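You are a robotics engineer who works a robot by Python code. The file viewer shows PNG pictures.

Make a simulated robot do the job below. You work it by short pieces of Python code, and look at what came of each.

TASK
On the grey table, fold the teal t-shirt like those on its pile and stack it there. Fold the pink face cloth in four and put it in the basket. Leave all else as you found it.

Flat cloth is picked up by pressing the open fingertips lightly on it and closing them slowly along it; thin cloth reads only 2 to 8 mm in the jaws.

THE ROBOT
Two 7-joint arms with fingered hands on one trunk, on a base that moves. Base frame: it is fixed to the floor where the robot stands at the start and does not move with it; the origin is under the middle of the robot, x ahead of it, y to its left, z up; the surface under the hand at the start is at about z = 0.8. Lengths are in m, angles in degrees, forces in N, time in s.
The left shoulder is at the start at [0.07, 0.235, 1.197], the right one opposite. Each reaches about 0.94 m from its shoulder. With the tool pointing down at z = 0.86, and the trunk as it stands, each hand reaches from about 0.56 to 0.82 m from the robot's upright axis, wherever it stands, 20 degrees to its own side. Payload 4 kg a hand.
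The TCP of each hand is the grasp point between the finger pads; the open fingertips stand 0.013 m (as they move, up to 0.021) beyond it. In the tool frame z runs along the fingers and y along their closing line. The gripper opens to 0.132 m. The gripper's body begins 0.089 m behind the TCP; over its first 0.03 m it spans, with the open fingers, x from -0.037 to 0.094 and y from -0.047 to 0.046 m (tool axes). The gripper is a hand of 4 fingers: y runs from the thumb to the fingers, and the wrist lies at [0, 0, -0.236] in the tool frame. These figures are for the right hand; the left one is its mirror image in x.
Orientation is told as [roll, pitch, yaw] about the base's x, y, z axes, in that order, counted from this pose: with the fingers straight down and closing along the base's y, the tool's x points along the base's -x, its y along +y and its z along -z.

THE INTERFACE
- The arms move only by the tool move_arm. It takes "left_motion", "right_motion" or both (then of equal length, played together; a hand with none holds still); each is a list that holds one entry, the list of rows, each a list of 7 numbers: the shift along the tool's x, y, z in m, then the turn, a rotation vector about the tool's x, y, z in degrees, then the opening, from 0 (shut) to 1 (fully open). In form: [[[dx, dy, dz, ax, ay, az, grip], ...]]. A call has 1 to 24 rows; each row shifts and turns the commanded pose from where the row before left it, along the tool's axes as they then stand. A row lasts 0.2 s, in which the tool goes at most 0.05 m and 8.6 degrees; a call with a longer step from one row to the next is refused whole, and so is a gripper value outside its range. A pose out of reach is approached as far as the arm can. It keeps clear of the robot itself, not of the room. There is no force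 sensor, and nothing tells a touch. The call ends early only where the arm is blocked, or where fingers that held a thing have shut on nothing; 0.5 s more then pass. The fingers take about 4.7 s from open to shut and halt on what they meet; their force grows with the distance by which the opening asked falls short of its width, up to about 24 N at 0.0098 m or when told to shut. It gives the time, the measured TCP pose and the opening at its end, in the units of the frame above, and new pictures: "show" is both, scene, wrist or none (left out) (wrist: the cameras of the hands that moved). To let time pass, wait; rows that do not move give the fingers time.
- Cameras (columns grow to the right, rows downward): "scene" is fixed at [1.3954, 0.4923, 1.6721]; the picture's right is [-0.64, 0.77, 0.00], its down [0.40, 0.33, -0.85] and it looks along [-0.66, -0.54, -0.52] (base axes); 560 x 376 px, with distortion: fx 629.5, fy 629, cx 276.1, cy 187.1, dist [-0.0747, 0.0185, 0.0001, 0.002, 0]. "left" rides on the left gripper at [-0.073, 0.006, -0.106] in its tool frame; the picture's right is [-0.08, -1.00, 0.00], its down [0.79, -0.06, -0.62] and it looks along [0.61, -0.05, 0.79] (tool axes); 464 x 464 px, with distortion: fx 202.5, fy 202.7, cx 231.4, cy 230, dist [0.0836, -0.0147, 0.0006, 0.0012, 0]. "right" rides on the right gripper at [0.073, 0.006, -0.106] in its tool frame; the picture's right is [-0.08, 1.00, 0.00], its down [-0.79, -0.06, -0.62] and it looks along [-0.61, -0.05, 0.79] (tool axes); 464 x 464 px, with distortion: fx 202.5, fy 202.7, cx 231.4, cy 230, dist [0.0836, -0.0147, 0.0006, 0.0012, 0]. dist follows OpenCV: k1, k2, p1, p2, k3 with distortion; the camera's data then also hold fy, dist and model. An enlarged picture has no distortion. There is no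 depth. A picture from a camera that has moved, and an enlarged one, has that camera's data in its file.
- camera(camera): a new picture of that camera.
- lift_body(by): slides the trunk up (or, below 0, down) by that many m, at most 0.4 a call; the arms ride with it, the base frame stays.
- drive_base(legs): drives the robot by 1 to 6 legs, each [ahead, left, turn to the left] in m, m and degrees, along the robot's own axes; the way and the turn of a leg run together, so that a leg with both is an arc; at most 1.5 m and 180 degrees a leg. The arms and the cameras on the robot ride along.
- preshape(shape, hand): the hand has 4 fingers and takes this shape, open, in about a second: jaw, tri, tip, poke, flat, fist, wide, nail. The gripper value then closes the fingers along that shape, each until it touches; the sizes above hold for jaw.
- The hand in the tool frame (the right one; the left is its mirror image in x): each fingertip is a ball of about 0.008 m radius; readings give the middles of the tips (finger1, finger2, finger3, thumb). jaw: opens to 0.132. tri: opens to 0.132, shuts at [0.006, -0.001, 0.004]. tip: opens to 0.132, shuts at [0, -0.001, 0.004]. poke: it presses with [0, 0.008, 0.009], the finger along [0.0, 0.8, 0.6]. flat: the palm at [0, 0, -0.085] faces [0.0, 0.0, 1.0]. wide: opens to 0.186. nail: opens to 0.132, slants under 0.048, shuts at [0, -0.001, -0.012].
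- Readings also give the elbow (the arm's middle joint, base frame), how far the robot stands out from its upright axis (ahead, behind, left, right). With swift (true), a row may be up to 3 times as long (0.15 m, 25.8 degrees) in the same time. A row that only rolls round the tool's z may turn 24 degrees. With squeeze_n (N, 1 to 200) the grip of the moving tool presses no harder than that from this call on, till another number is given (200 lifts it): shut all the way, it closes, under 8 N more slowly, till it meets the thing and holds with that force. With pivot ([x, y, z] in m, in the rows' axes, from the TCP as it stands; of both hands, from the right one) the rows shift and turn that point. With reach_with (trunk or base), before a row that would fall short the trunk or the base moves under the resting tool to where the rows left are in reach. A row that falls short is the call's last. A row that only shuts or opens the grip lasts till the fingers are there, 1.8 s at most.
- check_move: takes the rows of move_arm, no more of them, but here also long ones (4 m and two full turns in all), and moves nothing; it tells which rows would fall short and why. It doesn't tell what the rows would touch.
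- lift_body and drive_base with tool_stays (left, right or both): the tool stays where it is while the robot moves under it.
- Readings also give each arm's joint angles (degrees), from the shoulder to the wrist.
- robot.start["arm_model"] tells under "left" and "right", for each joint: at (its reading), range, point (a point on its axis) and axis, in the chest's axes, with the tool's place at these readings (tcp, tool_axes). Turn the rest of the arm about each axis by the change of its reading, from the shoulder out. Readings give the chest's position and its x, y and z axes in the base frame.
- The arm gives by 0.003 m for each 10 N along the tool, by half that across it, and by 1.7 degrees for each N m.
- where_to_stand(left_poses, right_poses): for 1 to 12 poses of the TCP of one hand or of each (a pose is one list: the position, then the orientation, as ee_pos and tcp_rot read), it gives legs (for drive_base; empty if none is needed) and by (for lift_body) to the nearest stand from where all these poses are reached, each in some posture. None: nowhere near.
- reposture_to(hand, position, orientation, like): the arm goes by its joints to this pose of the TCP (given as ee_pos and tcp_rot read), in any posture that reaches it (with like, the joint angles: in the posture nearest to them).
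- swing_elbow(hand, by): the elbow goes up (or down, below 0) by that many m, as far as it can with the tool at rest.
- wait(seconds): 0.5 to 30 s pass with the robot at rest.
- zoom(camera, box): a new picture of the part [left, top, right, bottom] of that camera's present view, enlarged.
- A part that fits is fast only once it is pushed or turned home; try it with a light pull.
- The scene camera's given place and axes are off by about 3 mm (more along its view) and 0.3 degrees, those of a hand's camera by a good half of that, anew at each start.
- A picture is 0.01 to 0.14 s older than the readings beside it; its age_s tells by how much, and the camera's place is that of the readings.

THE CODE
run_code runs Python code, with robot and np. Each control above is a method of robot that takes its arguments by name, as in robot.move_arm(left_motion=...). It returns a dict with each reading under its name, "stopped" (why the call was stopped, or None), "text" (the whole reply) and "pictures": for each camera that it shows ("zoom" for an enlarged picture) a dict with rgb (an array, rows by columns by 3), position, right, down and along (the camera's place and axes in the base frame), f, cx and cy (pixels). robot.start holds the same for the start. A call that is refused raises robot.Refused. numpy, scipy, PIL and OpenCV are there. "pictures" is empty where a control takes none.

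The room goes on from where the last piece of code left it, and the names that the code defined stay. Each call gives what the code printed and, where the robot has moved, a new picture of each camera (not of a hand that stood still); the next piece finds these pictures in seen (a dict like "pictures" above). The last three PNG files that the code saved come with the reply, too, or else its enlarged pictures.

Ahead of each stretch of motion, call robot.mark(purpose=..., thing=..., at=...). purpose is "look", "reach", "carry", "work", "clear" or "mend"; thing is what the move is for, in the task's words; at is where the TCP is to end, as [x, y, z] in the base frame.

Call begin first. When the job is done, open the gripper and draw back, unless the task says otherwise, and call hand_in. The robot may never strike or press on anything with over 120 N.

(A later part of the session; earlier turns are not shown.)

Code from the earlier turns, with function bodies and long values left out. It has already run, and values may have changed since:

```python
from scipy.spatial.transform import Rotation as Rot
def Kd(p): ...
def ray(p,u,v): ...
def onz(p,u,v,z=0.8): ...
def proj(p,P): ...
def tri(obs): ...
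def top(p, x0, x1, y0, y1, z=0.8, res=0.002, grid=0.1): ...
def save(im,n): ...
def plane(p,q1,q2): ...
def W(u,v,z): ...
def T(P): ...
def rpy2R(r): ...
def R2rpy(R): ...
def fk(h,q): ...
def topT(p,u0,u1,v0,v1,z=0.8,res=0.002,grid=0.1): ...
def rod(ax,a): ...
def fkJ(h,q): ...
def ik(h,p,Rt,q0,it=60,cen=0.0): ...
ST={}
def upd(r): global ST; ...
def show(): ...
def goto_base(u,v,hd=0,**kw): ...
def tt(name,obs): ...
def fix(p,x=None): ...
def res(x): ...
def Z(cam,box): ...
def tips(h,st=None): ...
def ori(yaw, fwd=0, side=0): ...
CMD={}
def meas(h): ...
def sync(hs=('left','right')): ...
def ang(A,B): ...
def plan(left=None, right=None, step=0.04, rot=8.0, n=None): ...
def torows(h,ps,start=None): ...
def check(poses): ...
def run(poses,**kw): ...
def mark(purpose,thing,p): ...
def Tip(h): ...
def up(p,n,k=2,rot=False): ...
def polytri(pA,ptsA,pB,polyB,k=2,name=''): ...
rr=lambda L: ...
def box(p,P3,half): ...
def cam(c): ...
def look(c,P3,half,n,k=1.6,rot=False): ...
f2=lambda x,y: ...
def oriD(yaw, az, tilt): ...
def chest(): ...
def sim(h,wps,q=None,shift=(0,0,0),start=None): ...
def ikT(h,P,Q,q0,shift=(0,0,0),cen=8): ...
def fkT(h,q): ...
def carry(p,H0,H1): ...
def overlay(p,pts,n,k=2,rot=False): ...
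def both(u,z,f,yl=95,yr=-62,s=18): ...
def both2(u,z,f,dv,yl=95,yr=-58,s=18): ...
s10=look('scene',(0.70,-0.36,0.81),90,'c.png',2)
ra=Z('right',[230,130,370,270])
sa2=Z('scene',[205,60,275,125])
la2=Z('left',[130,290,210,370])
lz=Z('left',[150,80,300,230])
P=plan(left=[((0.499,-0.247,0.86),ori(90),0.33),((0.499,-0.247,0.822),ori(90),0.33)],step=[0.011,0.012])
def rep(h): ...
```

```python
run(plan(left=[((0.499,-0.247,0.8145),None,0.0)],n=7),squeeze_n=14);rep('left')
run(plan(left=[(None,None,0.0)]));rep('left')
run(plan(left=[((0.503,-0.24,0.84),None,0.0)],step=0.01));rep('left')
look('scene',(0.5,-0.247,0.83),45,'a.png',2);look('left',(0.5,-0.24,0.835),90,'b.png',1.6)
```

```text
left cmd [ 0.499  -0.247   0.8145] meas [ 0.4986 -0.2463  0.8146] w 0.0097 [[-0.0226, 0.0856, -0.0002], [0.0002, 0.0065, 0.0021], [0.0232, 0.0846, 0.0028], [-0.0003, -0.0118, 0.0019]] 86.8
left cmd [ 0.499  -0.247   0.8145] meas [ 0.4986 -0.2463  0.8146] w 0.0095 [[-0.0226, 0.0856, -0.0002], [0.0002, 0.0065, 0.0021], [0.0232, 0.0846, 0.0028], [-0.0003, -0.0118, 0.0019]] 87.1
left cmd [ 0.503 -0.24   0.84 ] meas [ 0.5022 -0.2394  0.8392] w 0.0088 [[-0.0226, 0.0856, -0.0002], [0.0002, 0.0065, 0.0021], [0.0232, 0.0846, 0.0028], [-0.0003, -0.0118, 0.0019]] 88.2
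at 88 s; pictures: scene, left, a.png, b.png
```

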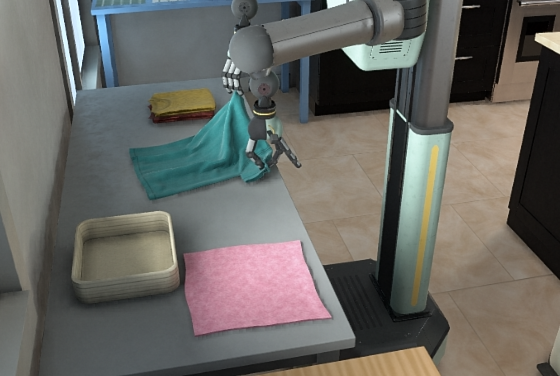

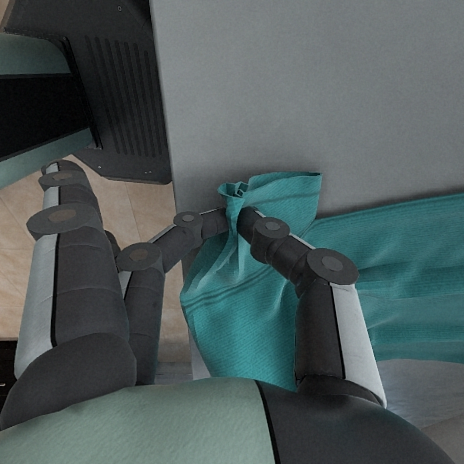

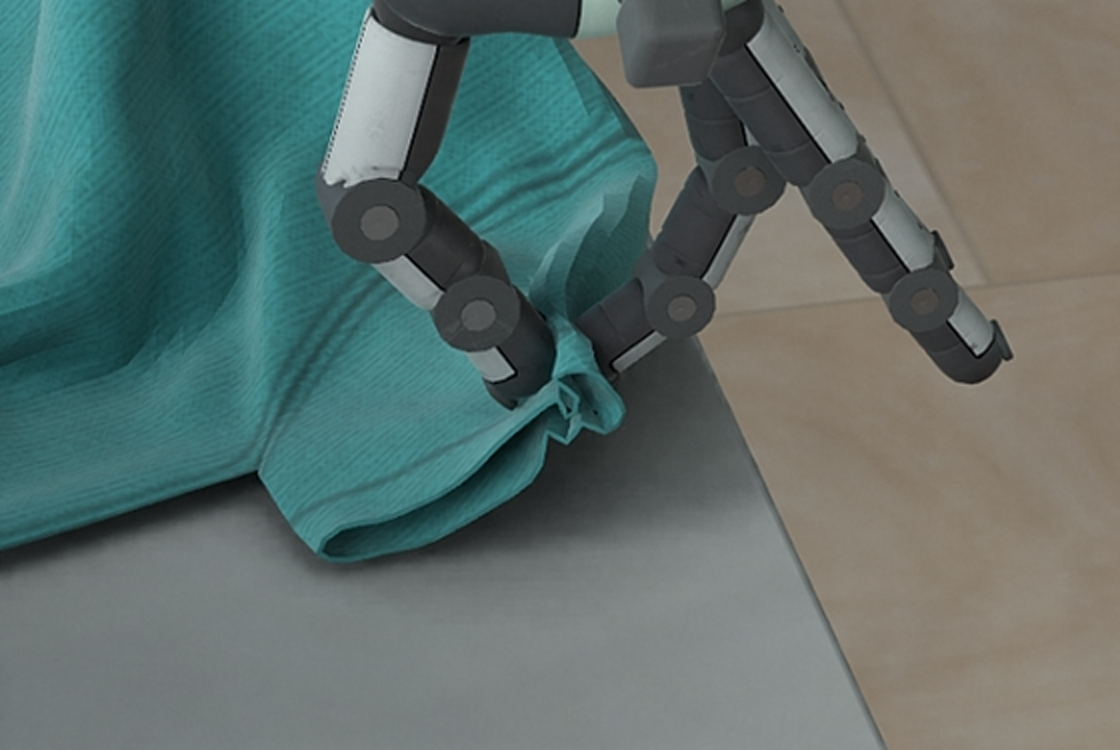

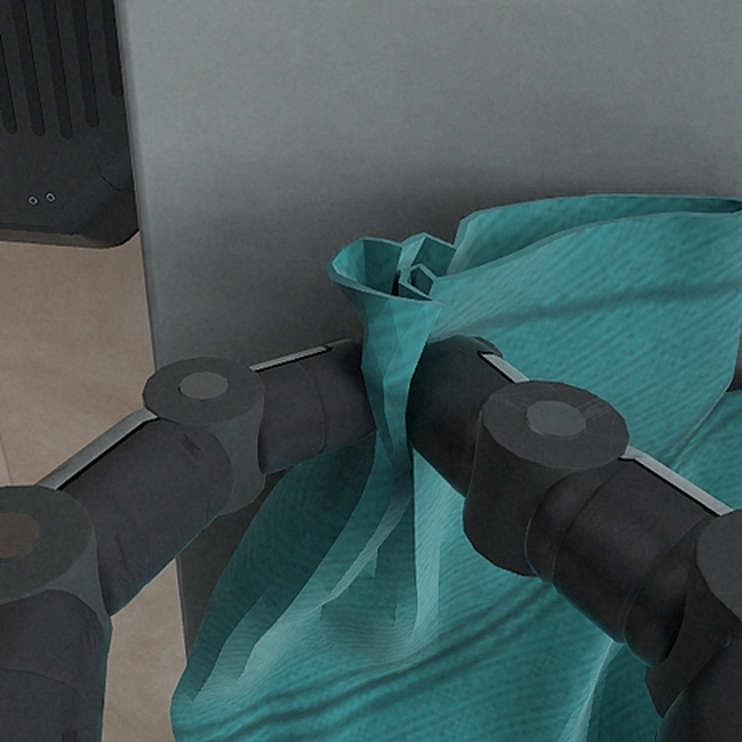

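```python
Rw=ori(-62,-6,0);wed=np.array([0.483,-0.474,0.838])
pT=wed-Rw@np.array([0.0115,0.083,-0.003]);print(pT)
Rl=ori(68)@Rot.from_euler('x',-4,degrees=True).as_matrix();print(Rl@np.array([0,0.085,0]))
P=plan(left=[((0.516,-0.172,0.835),Rl,0)],right=[(pT,Rw,1.0)],n=16);check(P)
```

```text
[ 0.41517257 -0.52312004  0.84211243]
[-0.07861865  0.031764    0.0059293 ]
16 rows: every row is in reach
left fingertips at the last pose, as now bent (base frame): [[0.277, -0.367, 0.841], [0.297, -0.447, 0.833], [0.238, -0.391, 0.838], [0.306, -0.463, 0.832]]
right fingertips at the last pose, as now bent (base frame): [[0.038, -0.65, 0.837], [0.034, -0.673, 0.835], [0.029, -0.695, 0.834], [-0.03, -0.662, 0.844]]
at 88 s; pictures: scene
```

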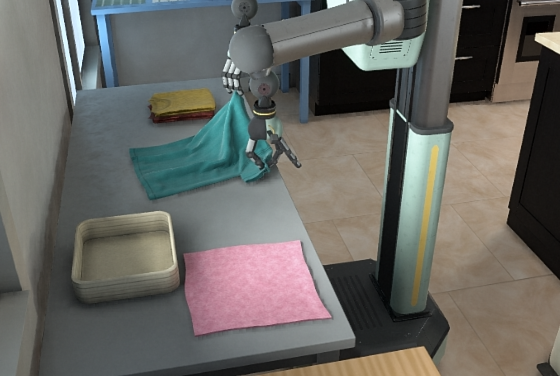

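```python
mark('mend','teal t-shirt',(0.516,-0.172,0.835))
run(P);show()
s11=look('scene',(0.66,-0.36,0.81),90,'c.png',2)
save(topT(s11,0.40,0.95,-0.7,-0.05,z=0.808,res=0.0008,grid=0.05),'a.png')
```

```text
off right [-0.0016 -0.0006  0.0015] 0.3
left T [ 0.5155 -0.1708  0.8356] rpyT [ 3.9 -0.2 68.3] w 0.0088 q [88.4, 24.6, -118.4, 118.6, -66.1, -11.3, -19.7]
right T [ 0.4135 -0.5237  0.8436] rpyT [ -5.4   2.8 -62.4] w 0.1103 q [86.5, 54.5, -122.9, 137.9, -67.3, -21.4, 140.4]
base T [ 0.156 -0.277  0.   ] -0.5 chest [-0.0475, -0.3159, 1.2966] t 91.9
at 92 s; pictures: scene, right, left, c.png, a.png
```

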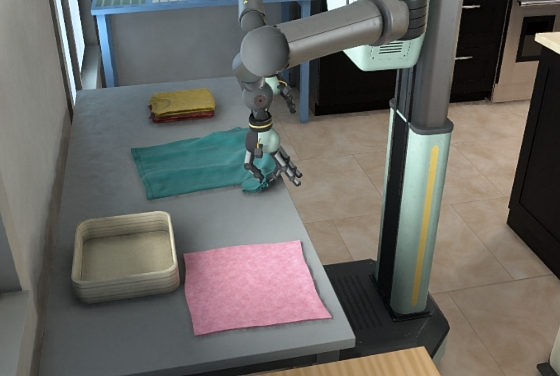

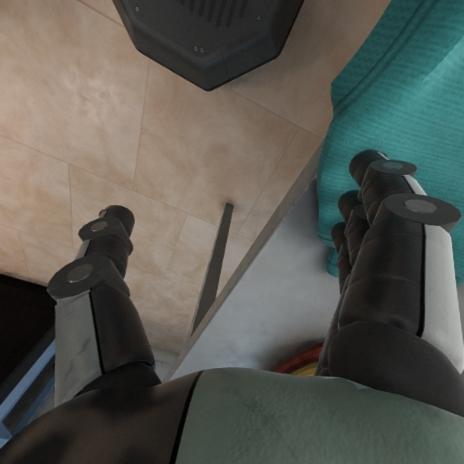

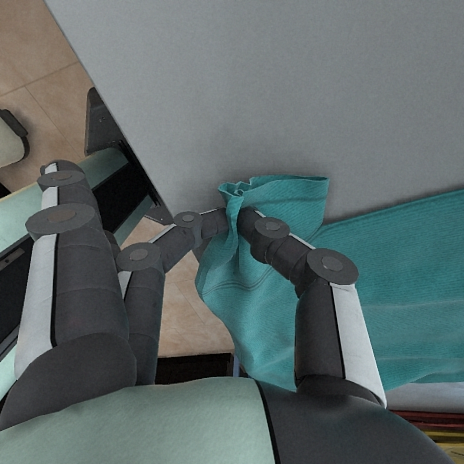

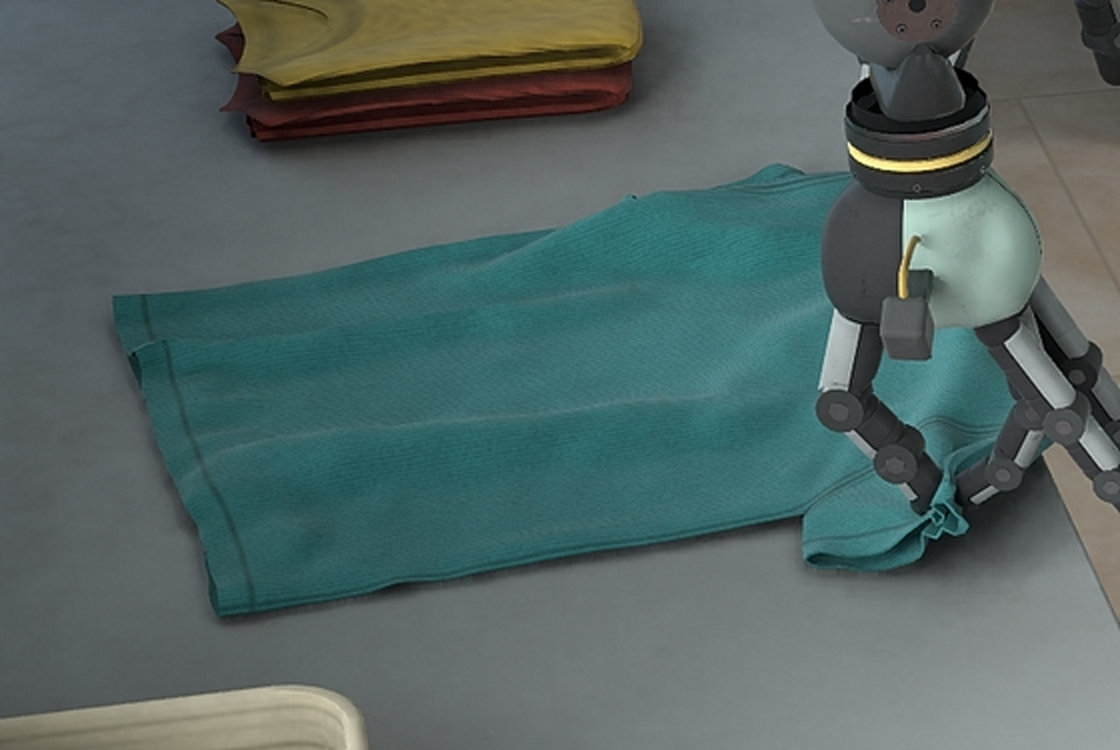

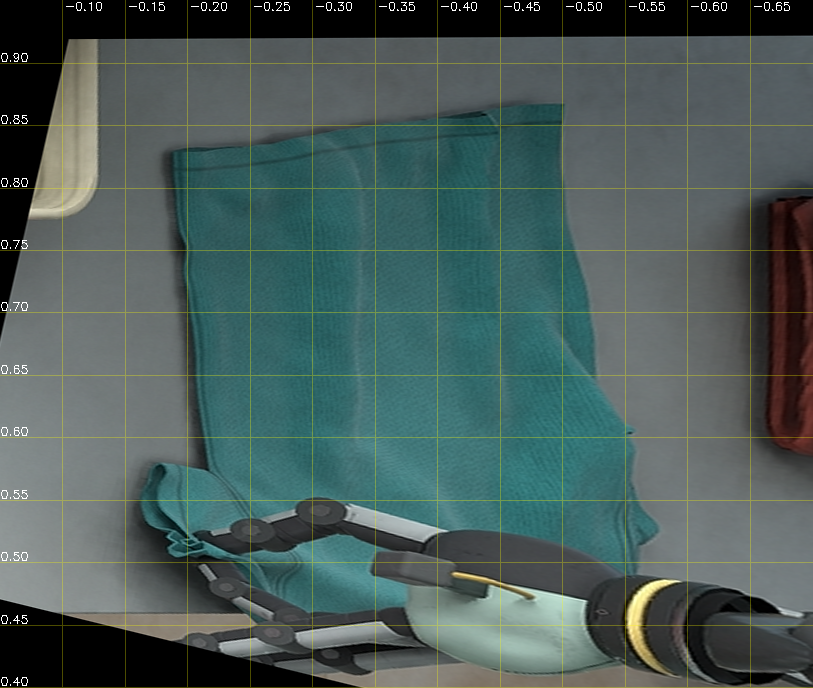

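```python
ra=Z('right',[280,90,464,300]);up(ra,'a.png',2)
la=Z('left',[170,280,464,420]);up(la,'b.png',2)
```

```text
at 92 s; pictures: a.png, b.png
```

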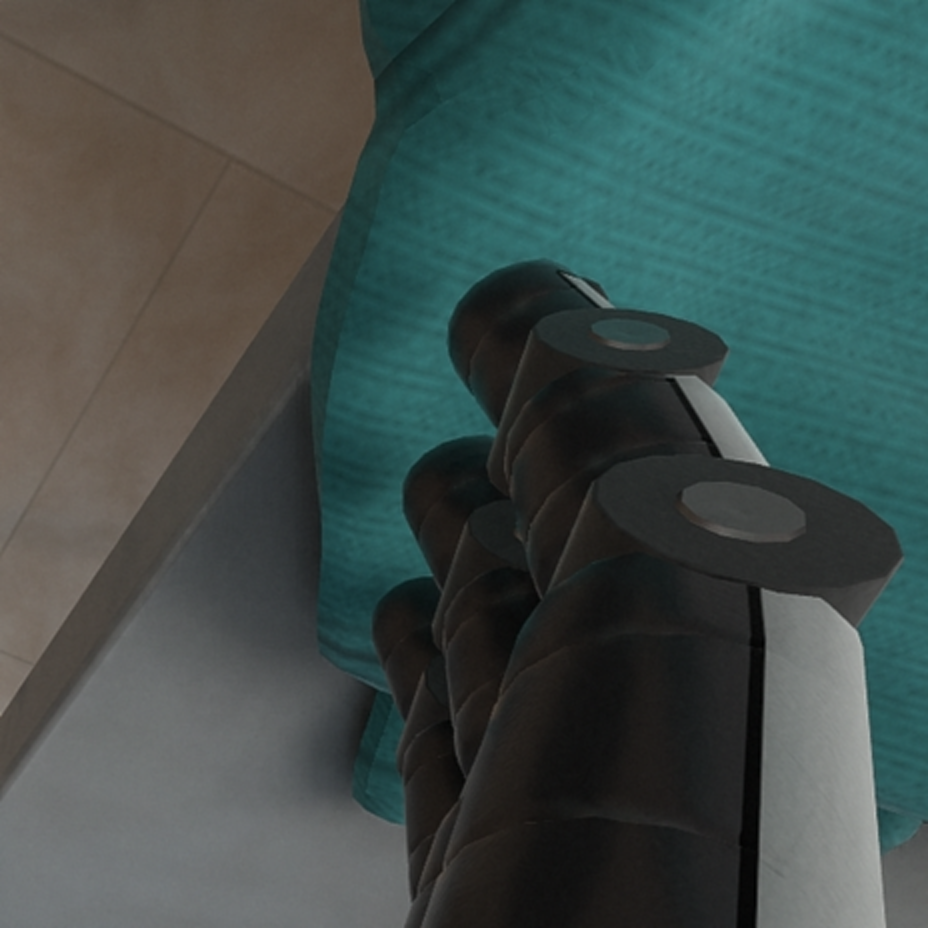

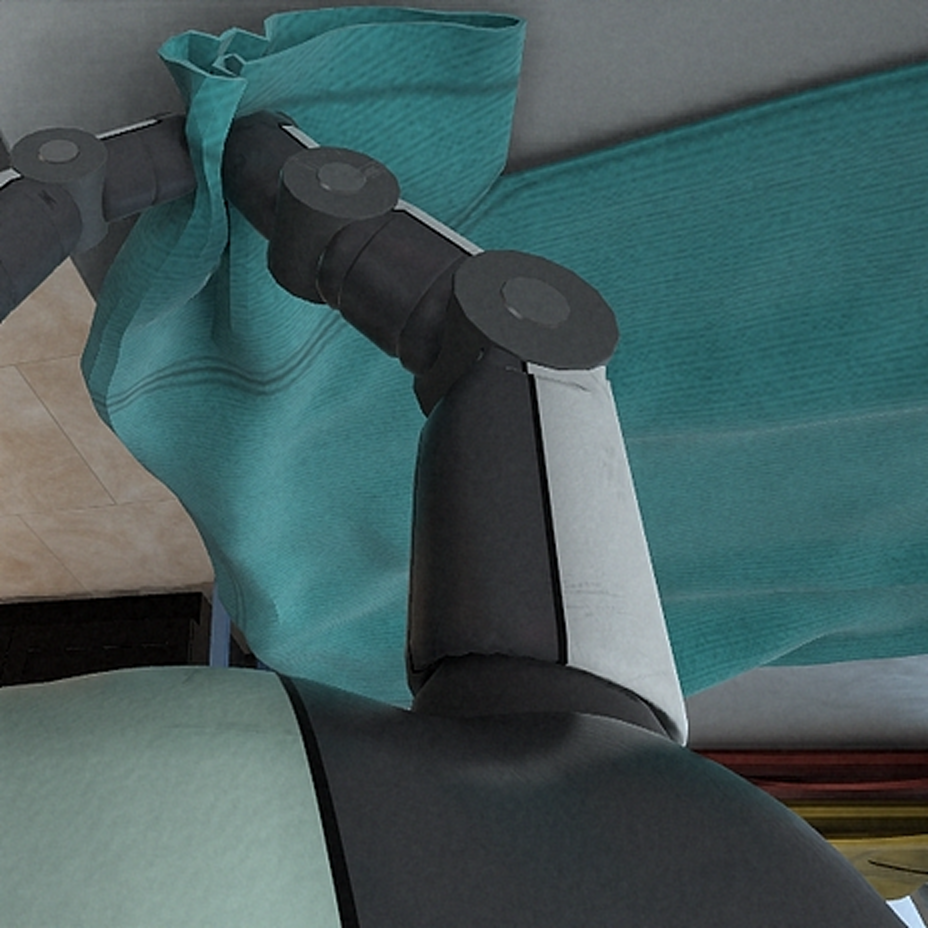

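```python
P=plan(right=[((0.44,-0.54,0.88),ori(-50,-4),1.0),((0.52,-0.60,0.91),ori(10),1.0)],step=0.03);check(P)
mark('mend','teal t-shirt',(0.52,-0.60,0.91))
run(P);upd(robot.preshape(shape='tip',hand='right'));CMD['right'][2]=1.0;show()
ra=look('right',(0.55,-0.55,0.81),100,'a.png',2,rot=True)
s12=look('scene',(0.56,-0.53,0.81),40,'c.png',2)
save(topT(cam('right'),0.42,0.72,-0.68,-0.42,z=0.808,res=0.0004,grid=0.02),'b.png')
```

```text
10 rows: every row is in reach
right fingertips at the last pose, as now bent (base frame): [[0.052, -0.718, 0.906], [0.072, -0.729, 0.906], [0.093, -0.739, 0.906], [0.003, -0.857, 0.907]]
left T [ 0.5155 -0.1709  0.8351] rpyT [ 3.9 -0.2 68.3] w 0.0088 q [88.1, 24.6, -118.6, 118.3, -65.9, -11.5, -20.0]
right T [ 0.5186 -0.6007  0.9105] rpyT [ 0.   0.1 10. ] w 0.132 q [102.4, 67.5, -120.8, 130.2, -71.9, -8.8, 49.4]
base T [ 0.156 -0.277  0.   ] -0.5 chest [-0.048, -0.3162, 1.2984] t 95.7
at 96 s; pictures: scene, right, a.png, c.png, b.png
```

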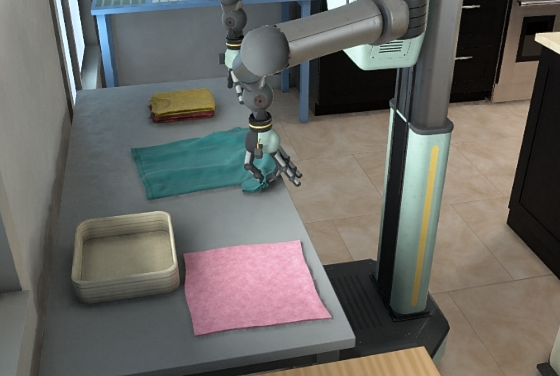

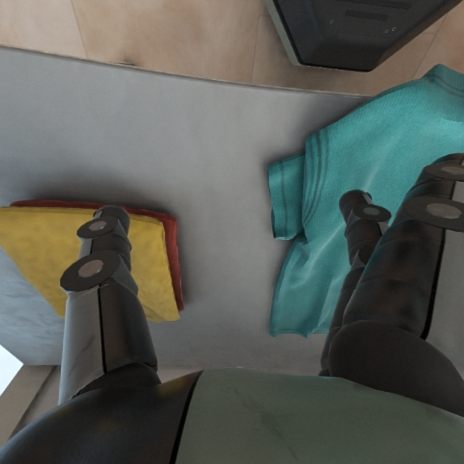

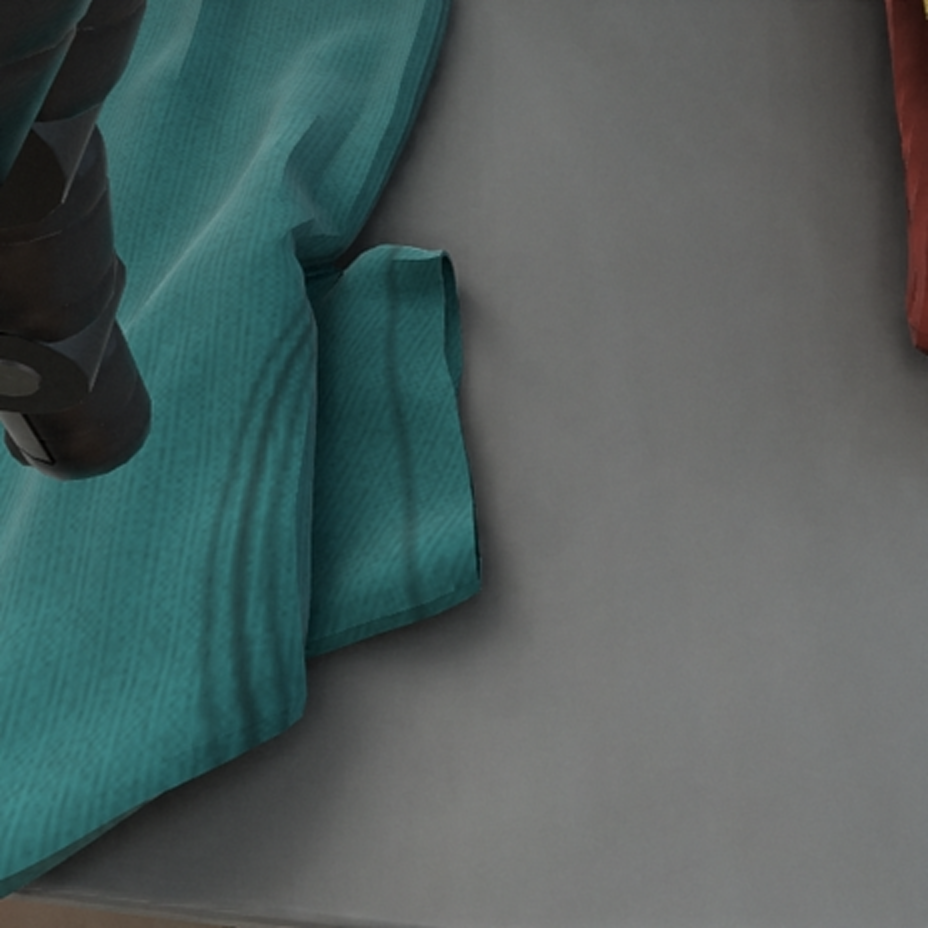

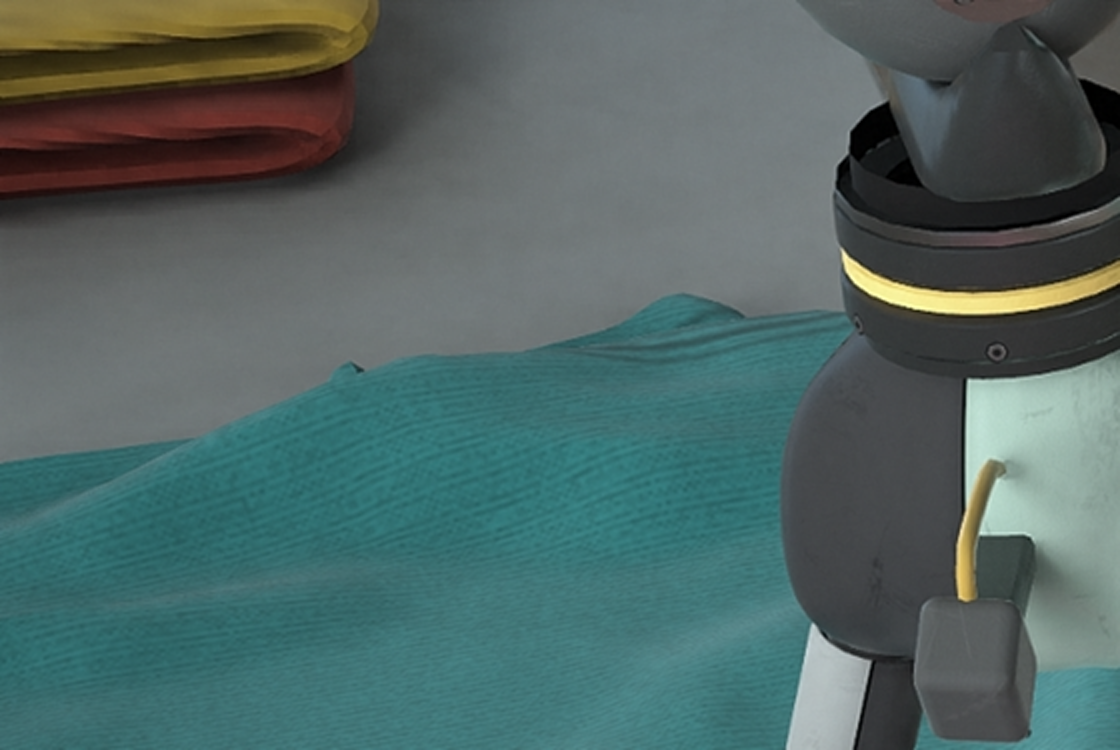

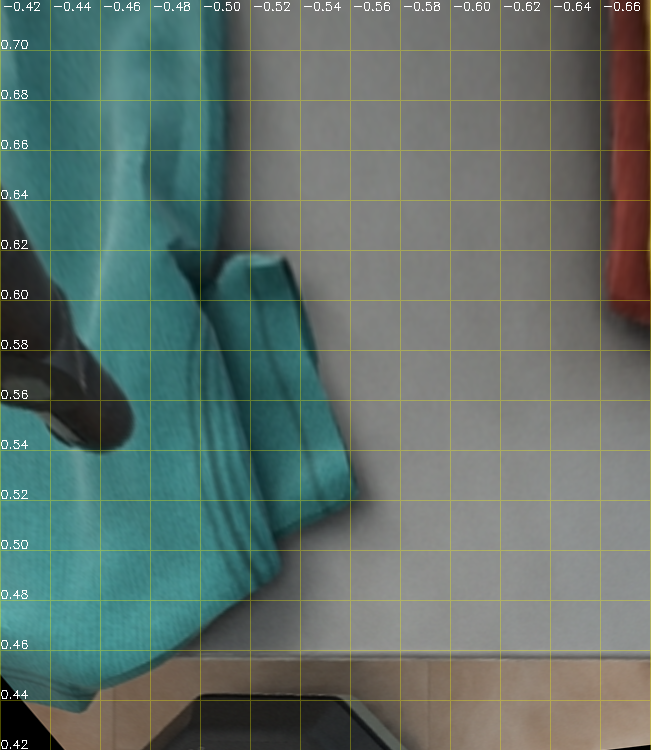

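```python
Cs=np.array([0.848,-0.342]);nS=np.array([-0.993,-0.115]);mS=np.array([-0.115,0.993])
def SH(a,b,z): return np.r_[Cs+a*nS+b*mS,z]
def segd(a,b,c,d):
    s=np.linspace(0,1,12)[:,None];return np.min(np.linalg.norm((a+(b-a)*s)[:,None]-(c+(d-c)*s)[None],axis=2))
def pair(pl,Rl,pr,Rr,shift,ql,qr):
    ql,el=ikT('left',pl,Rl,ql,shift);qr,er=ikT('right',pr,Rr,qr,shift)
    Pl,_,L=fkT('left',ql);Pr,_,Rr_=fkT('right',qr)
    A=[L[1],L[3],L[4],L[5],Pl];B=[Rr_[1],Rr_[3],Rr_[4],Rr_[5],Pr]
    d=min(segd(A[i],A[i+1],B[j],B[j+1]) for i in range(4) for j in range(4))
    print('  L',ql.round(0),round(el,3),'R',qr.round(0),round(er,3),'clear',round(d,3));return ql,qr
for bu,bv,dz in((0.20,-0.35,0),(0.21,-0.35,-0.04)):
    sh=(bu-0.156,bv+0.277,dz);print(bu,bv,dz)
    ql,qr=np.array([90,10,-110,70,-60,0,90.]),np.array([90,50,-110,120,-70,-10,-130.])
    ql,qr=pair(SH(.02,-.14,.815),ori(186,15),SH(.29,-.205,.815),ori(180),sh,ql,qr)
    ql,qr=pair(SH(.02,-.09,.87),ori(186,15,-10),SH(.29,-.09,.93),ori(186,0,-10),sh,ql,qr)
    ql,qr=pair(SH(.02,-.04,.83),ori(186,15,-20),SH(.29,.025,.83),ori(186,0,-20),sh,ql,qr)
    ql,qr=np.array([90,50,-110,120,-70,-10,-130.]),np.array([90,10,-110,70,-60,0,90.])
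    ql,qr=pair(SH(.29,.205,.815),ori(-10),SH(.02,.14,.815),ori(6,15),sh,ql,qr)
    ql,qr=pair(SH(.29,.09,.93),ori(6,0,10),SH(.02,.09,.87),ori(6,15,10),sh,ql,qr)
    ql,qr=pair(SH(.29,-.025,.83),ori(6,0,20),SH(.02,.04,.83),ori(6,15,20),sh,ql,qr)
```

```text
0.2 -0.35 0
  L [ 55. -19. -44.  30. -41. -66.  -0.] 0.0 R [  77.   49. -109.  117.  -68.  -20. -115.] 0.0 clear 0.217
  L [ 45.  -9. -27.  57. -66. -74.  11.] 0.0 R [ 107.   15. -121.  124.  -69.    2.  -82.] 0.0 clear 0.201
  L [ 40.   3. -30.  64. -67. -56.  12.] 0.0 R [  90.  -15. -124.   94.  -75.    4.  -79.] 0.0 clear 0.118
  L [  78.   42. -113.  125.  -69.  -25. -109.] 0.0 R [ 55. -19. -52.  34. -52. -63.   4.] 0.0 clear 0.202
  L [ 107.    6. -119.  123.  -67.    4.  -61.] 0.0 R [ 53.  -6. -45.  56. -74. -60.  20.] 0.0 clear 0.169
  L [  89.  -21. -123.   83.  -77.    7.  -70.] 0.0 R [ 50.   8. -53.  65. -65. -39.  17.] 0.0 clear 0.087
0.21 -0.35 -0.04
  L [ 68. -19. -66.  27. -66. -46.  34.] 0.0 R [  85.   50. -111.  124.  -70.  -17. -109.] 0.0 clear 0.218
  L [ 77.   2. -84.  63. -72. -21.  61.] 0.0 R [ 114.   15. -119.  129.  -68.    8.  -79.] 0.0 clear 0.207
  L [ 71.  17. -86.  75. -58. -17.  56.] 0.0 R [  98.  -15. -122.  101.  -73.    9.  -74.] 0.0 clear 0.171
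  L [  86.   42. -115.  132.  -70.  -21. -102.] 0.0 R [ 74. -20. -90.  35. -71. -25.  45.] 0.0 clear 0.184
  L [ 114.    7. -117.  128.  -66.   10.  -58.] 0.0 R [ 83.   0. -95.  68. -67. -14.  58.] 0.0 clear 0.176
  L [  96.  -21. -121.   90.  -76.   12.  -65.] 0.0 R [ 74.  15. -90.  76. -56. -15.  47.] 0.0 clear 0.133
at 96 s; pictures: none, as the robot has not moved
```

```python
mark('clear','teal t-shirt',(0.53,-0.17,0.88))
run(plan(left=[((0.516,-0.166,0.822),None,0.28)],n=7))
mark('reach','teal t-shirt',(0.84,-0.48,0.90))
P=plan(left=[((0.52,-0.168,0.87),ori(75),0.28),((0.785,-0.40,0.94),ori(186,15),0.2)],right=[((0.515,-0.58,0.92),ori(30),0.2),((0.497,-0.467,0.94),ori(162),0.2)],step=[0.016,0.04],rot=8)
check(P);run(P)
upd(robot.lift_body(by=-0.04))
goto_base(0.21,-0.36);sync();show()
s13=look('scene',(0.66,-0.36,0.81),90,'c.png',2)
save(topT(s13,0.40,0.95,-0.7,-0.05,z=0.808,res=0.0008,grid=0.05),'a.png')
```

```text
21 rows: every row is in reach
left fingertips at the last pose, as now bent (base frame): [[0.296, -0.87, 0.948], [0.359, -0.82, 0.936], [0.333, -0.894, 0.961], [0.387, -0.774, 0.936]]
right fingertips at the last pose, as now bent (base frame): [[0.031, -0.75, 0.951], [0.041, -0.715, 0.935], [0.005, -0.712, 0.953], [0.166, -0.632, 0.937]]
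left T [ 0.8398 -0.4744  0.9001] rpyT [   1.4   15.3 -173.3] w 0.0275 q [89.1, -13.7, -100.7, 49.6, -74.8, -7.9, 70.4]
right T [ 0.5526 -0.546   0.9008] rpyT [  0.   -0.3 162.3] w 0.0257 q [105.6, 42.1, -118.3, 138.7, -69.7, -5.2, -69.6]
base T [ 0.206 -0.356  0.   ] -0.0 chest [-0.0553, -0.415, 1.2573] t 106.0
at 106 s; pictures: scene, right, left, c.png, a.png
```

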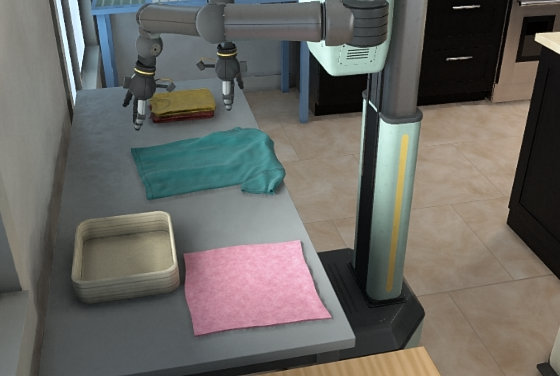

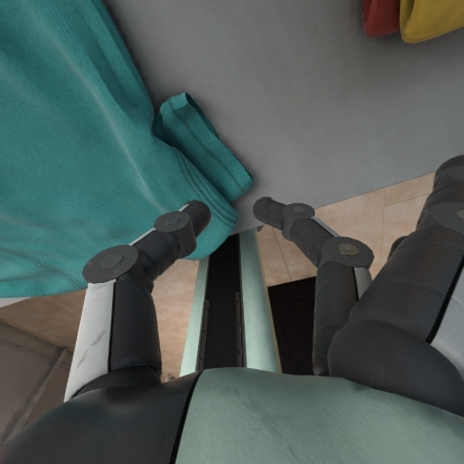

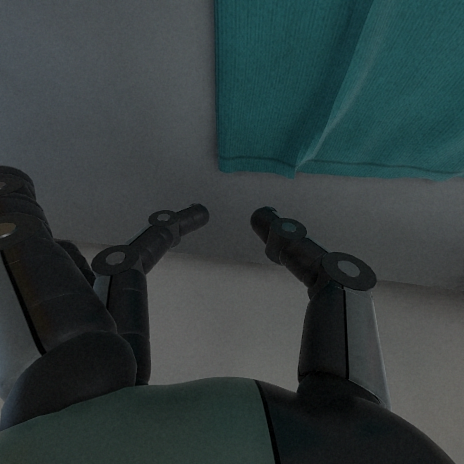

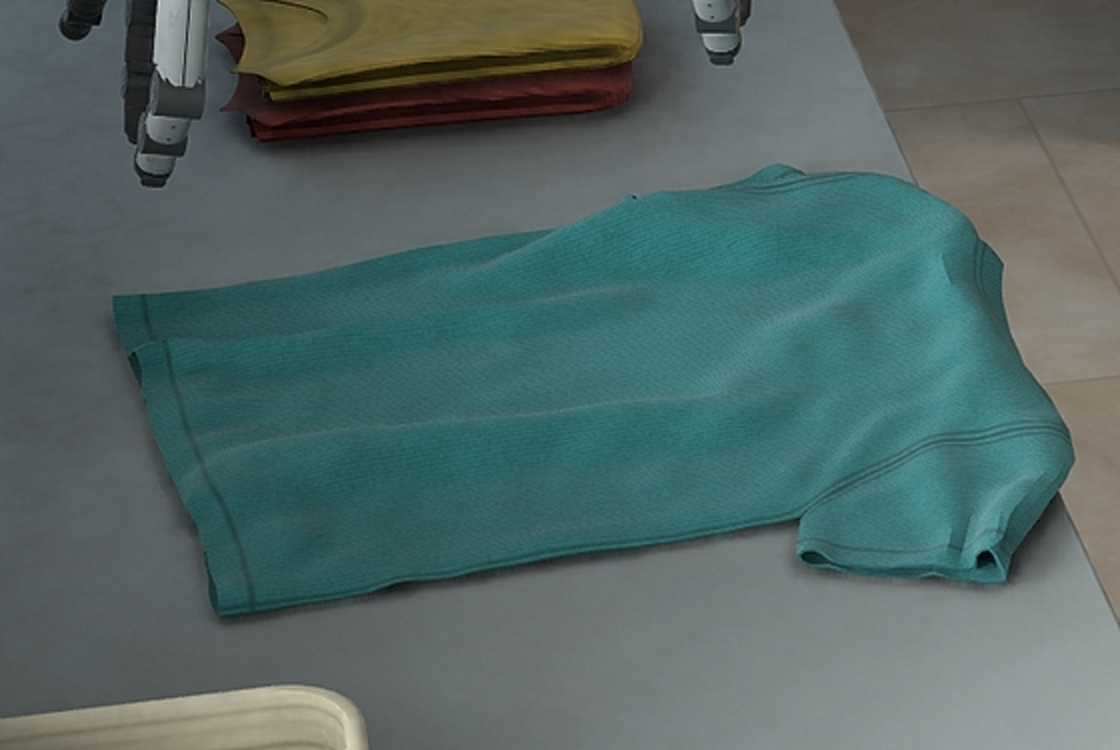

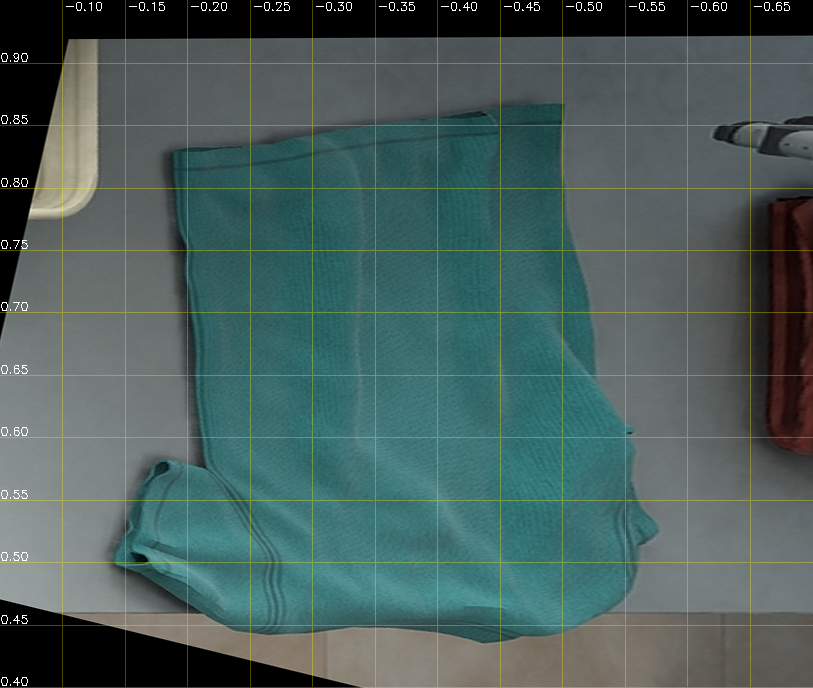

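```python
lz=Z('left',[170,60,330,220]);rz=Z('right',[130,70,290,230])
def gam(im,g=0.7): return (255*(im/255.)**g).astype(np.uint8)
save(np.hstack([gam(topT(lz,0.76,0.90,-0.54,-0.40,z=0.809,res=0.00025,grid=0.02)),topT(rz,0.49,0.63,-0.60,-0.46,z=0.811,res=0.00025,grid=0.02)]),'a.png')
tt('hemR',[(s13,113/2,296/2),(cam('left'),219.5,171)])
```

```text
hemR [ 0.8674 -0.4846  0.8167] [0.0019, 0.0019]
at 106 s; pictures: a.png
```

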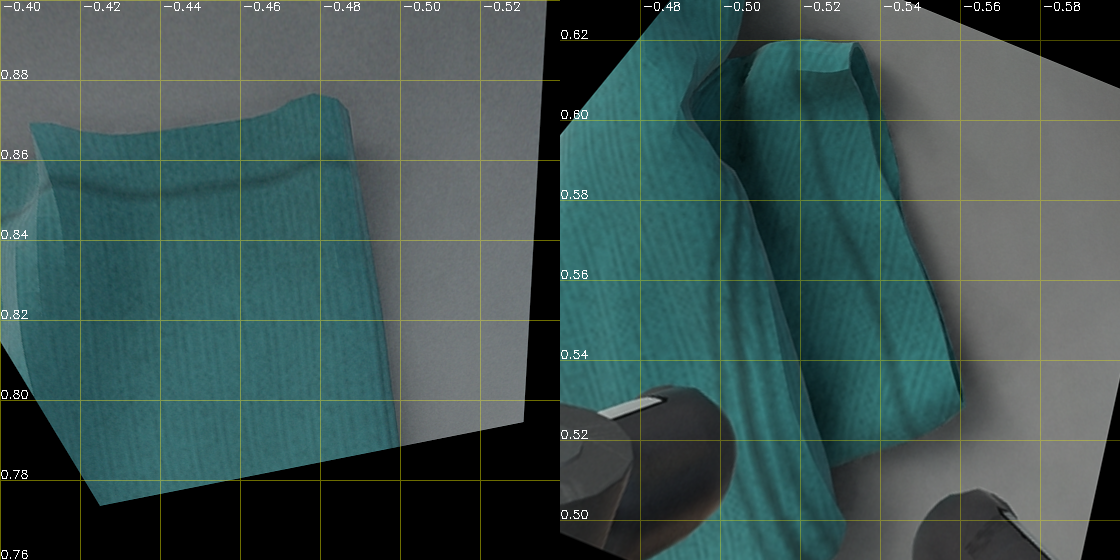

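```python
gl=np.array([0.846,-0.488,0.814]);gr=np.array([0.547,-0.555,0.814])
mark('reach','teal t-shirt',gl)
run(plan(left=[(gl+[0,0,0.02],ori(186,15),0.2),(gl+[0,0,0.001],None,0.2)],right=[(gr+[0,0,0.02],ori(164),0.2),(gr+[0,0,0.001],None,0.2)],step=[0.025,0.007]));rep('left');rep('right')
look('left',gl,90,'a.png',1.6);look('right',gr,90,'b.png',1.6)
```

```text
off left [0.0006 0.0008 0.004 ] 0.4
left cmd [ 0.846 -0.488  0.815] meas [ 0.8466 -0.4872  0.819 ] w 0.0275 [[-0.023, 0.103, -0.0124], [0.0004, 0.0205, 0.0054], [0.0226, 0.101, -0.0114], [-0.0006, -0.0217, 0.0028]] 107.7
right cmd [ 0.547 -0.555  0.815] meas [ 0.5469 -0.5545  0.8162] w 0.0257 [[0.023, 0.1035, -0.013], [0.0001, 0.0207, 0.0057], [-0.0223, 0.1019, -0.0123], [0.0006, -0.0226, 0.0042]] 107.7
at 108 s; pictures: scene, right, left, a.png, b.png
```

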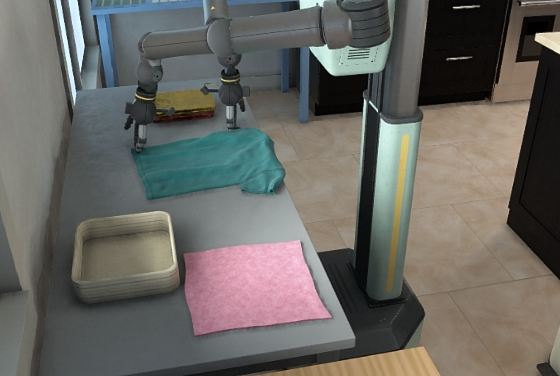

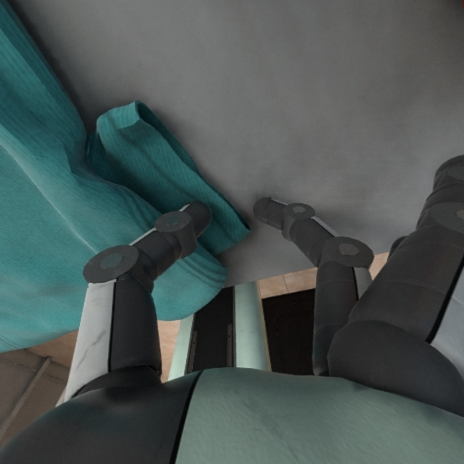

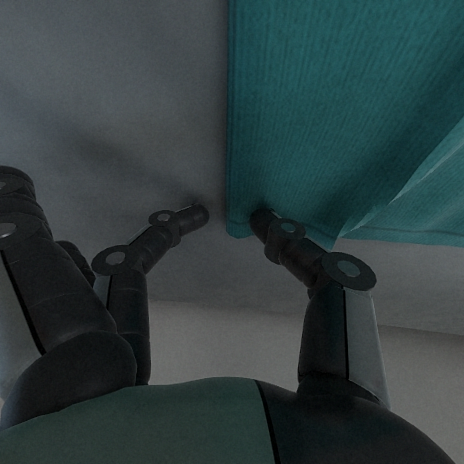

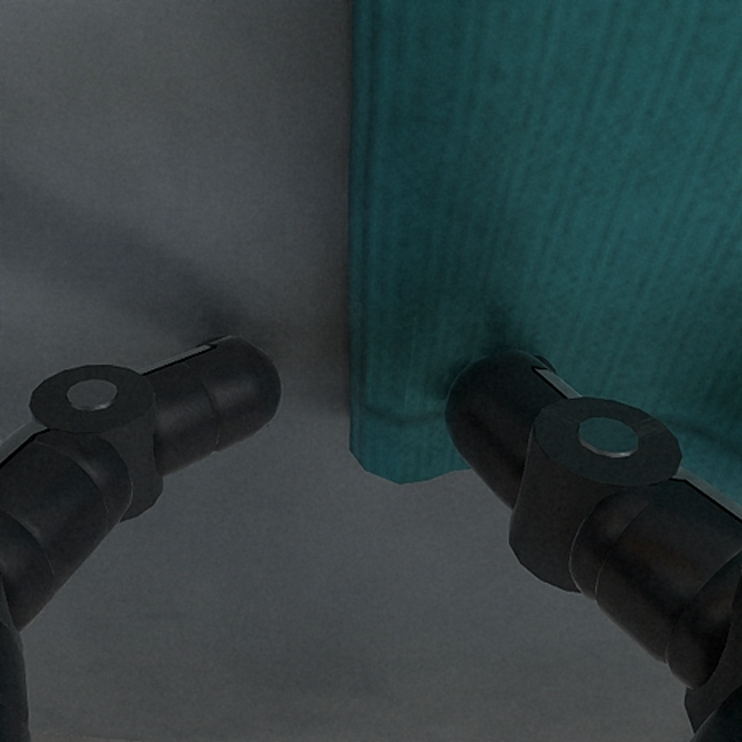

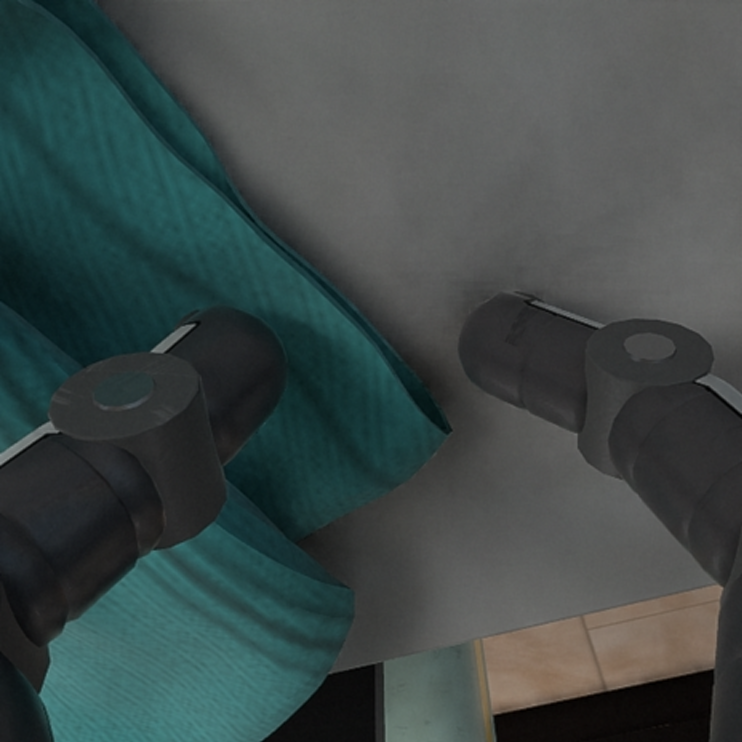

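```python
mark('work','teal t-shirt',(0.57,-0.59,0.85))
run(plan(left=[(gl+[0,0,0.004],None,0.0)],right=[(gr+[0,0,0.001],None,0.0)],n=5),squeeze_n=14)
run(plan(left=[(None,None,0.0)],right=[(None,None,0.0)]));rep('left');rep('right')
P=plan(left=[((0.847,-0.491,0.828),None,0),((0.85,-0.497,0.835),None,0)],right=[((0.549,-0.563,0.835),None,0),((0.567,-0.593,0.853),ori(170,0,-6),0)],step=0.01)
run(P);rep('left');rep('right')
s14=look('scene',(0.66,-0.40,0.81),90,'c.png',2)
look('left',CMD['left'][0],90,'a.png',1.6);look('right',CMD['right'][0],130,'b.png',1.6)
```

```text
left cmd [ 0.846 -0.488  0.818] meas [ 0.8468 -0.487   0.8184] w 0.0035 [[-0.0235, 0.0779, 0.0038], [-0.0007, 0.002, 0.0023], [0.0232, 0.0775, 0.0041], [-0.0004, -0.0107, 0.0029]] 111.6
right cmd [ 0.547 -0.555  0.815] meas [ 0.547  -0.5547  0.8157] w 0.0018 [[0.023, 0.0784, 0.0038], [-0.0006, 0.0027, 0.0028], [-0.0225, 0.078, 0.0047], [0.0005, -0.0087, 0.0023]] 111.6
STOPPED stopped in row 6 (left hand): the held thing left the tool; the commanded pose is now the measured one
 off left [ 0.0007  0.0025 -0.0025] 0.1
 off right [-0.0076  0.0136 -0.0083] 4.0
SHORT clock: 113.5
left_ee_pos: [0.3646, -0.9139, 0.8325]
left_tcp_rot: [1.6, 14.9, 148.2]
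left_gripper_width: 0.0
left_shape: tip
left_fingertips: [[-0.0228, 0.0921, -0.0044], [-0.0001, 0.0035, 0.0046], [0.0221, 0.093, -0.0048], [-0.0002, -0.01, 0.0046]]
left_joint angles: [79.7, -23.7, -102.1, 26.5, -68.5, -9.1, 57.1]
left_elbow: [0.275, -0.5853, 1.1971]
right_ee_pos: [0.083, -0.8011, 0.8447]
right_tcp_rot: [3.3, 0.4, 129.0]
right_gripper_width: 0.0037
right_shape: tip
right_fingertips: [[0.0235, 0.0881, -0.0019], [0.001, 0.0048, 0.0025], [-0.0233, 0.0874, -0.0017], [0.0004, -0.0104, 0.0018]]
righ
Traceback (most recent call last):
  File "code57", line 6, in <module>
    run(P);rep('left');rep('right')
    ~~~^^^
  File "code12", line 56, in run
    print('SHORT',r['text'][:600]);sync(list(poses));raise RuntimeError('move fell short')
                                                     ^^^^^^^^^^^^^^^^^^^^^^^^^^^^^^^^^^^^^
RuntimeError: move fell short
at 113 s; pictures: scene, right, left
```

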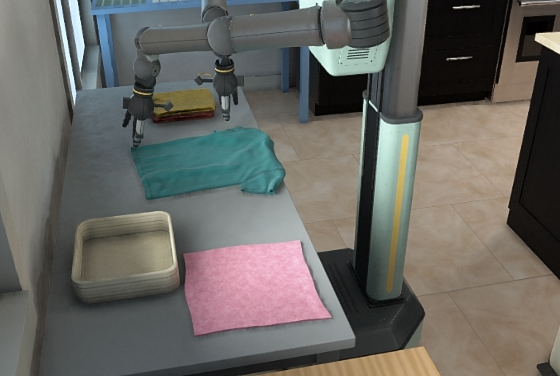

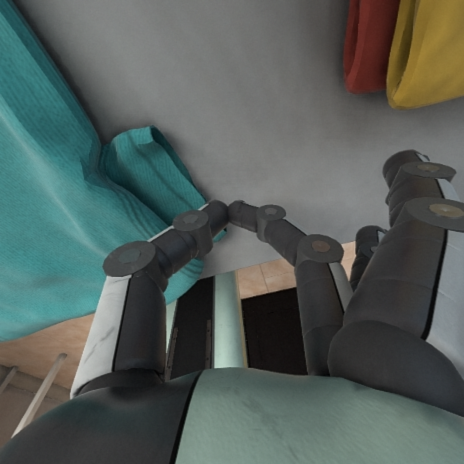

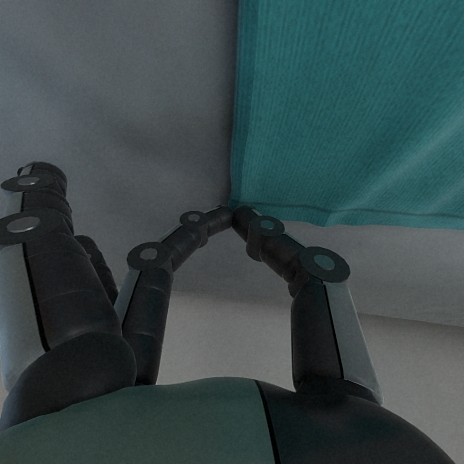

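```python
show()
s14=look('scene',(0.72,-0.50,0.82),70,'c.png',2)
look('left',CMD['left'][0],60,'a.png',1.6);look('right',CMD['right'][0],70,'b.png',1.6)
```

```text
left T [ 0.8507 -0.4945  0.8325] rpyT [   1.6   14.9 -173.7] w 0.0 q [79.7, -23.7, -102.1, 26.5, -68.5, -9.1, 57.1]
right T [ 0.5594 -0.5794  0.8447] rpyT [  3.3   0.4 167.1] w 0.0037 q [98.9, 43.0, -123.8, 132.7, -68.2, -13.5, -81.6]
base T [ 0.206 -0.356  0.   ] -0.0 chest [-0.0554, -0.4146, 1.2578] t 113.5
at 113 s; pictures: c.png, a.png, b.png
```

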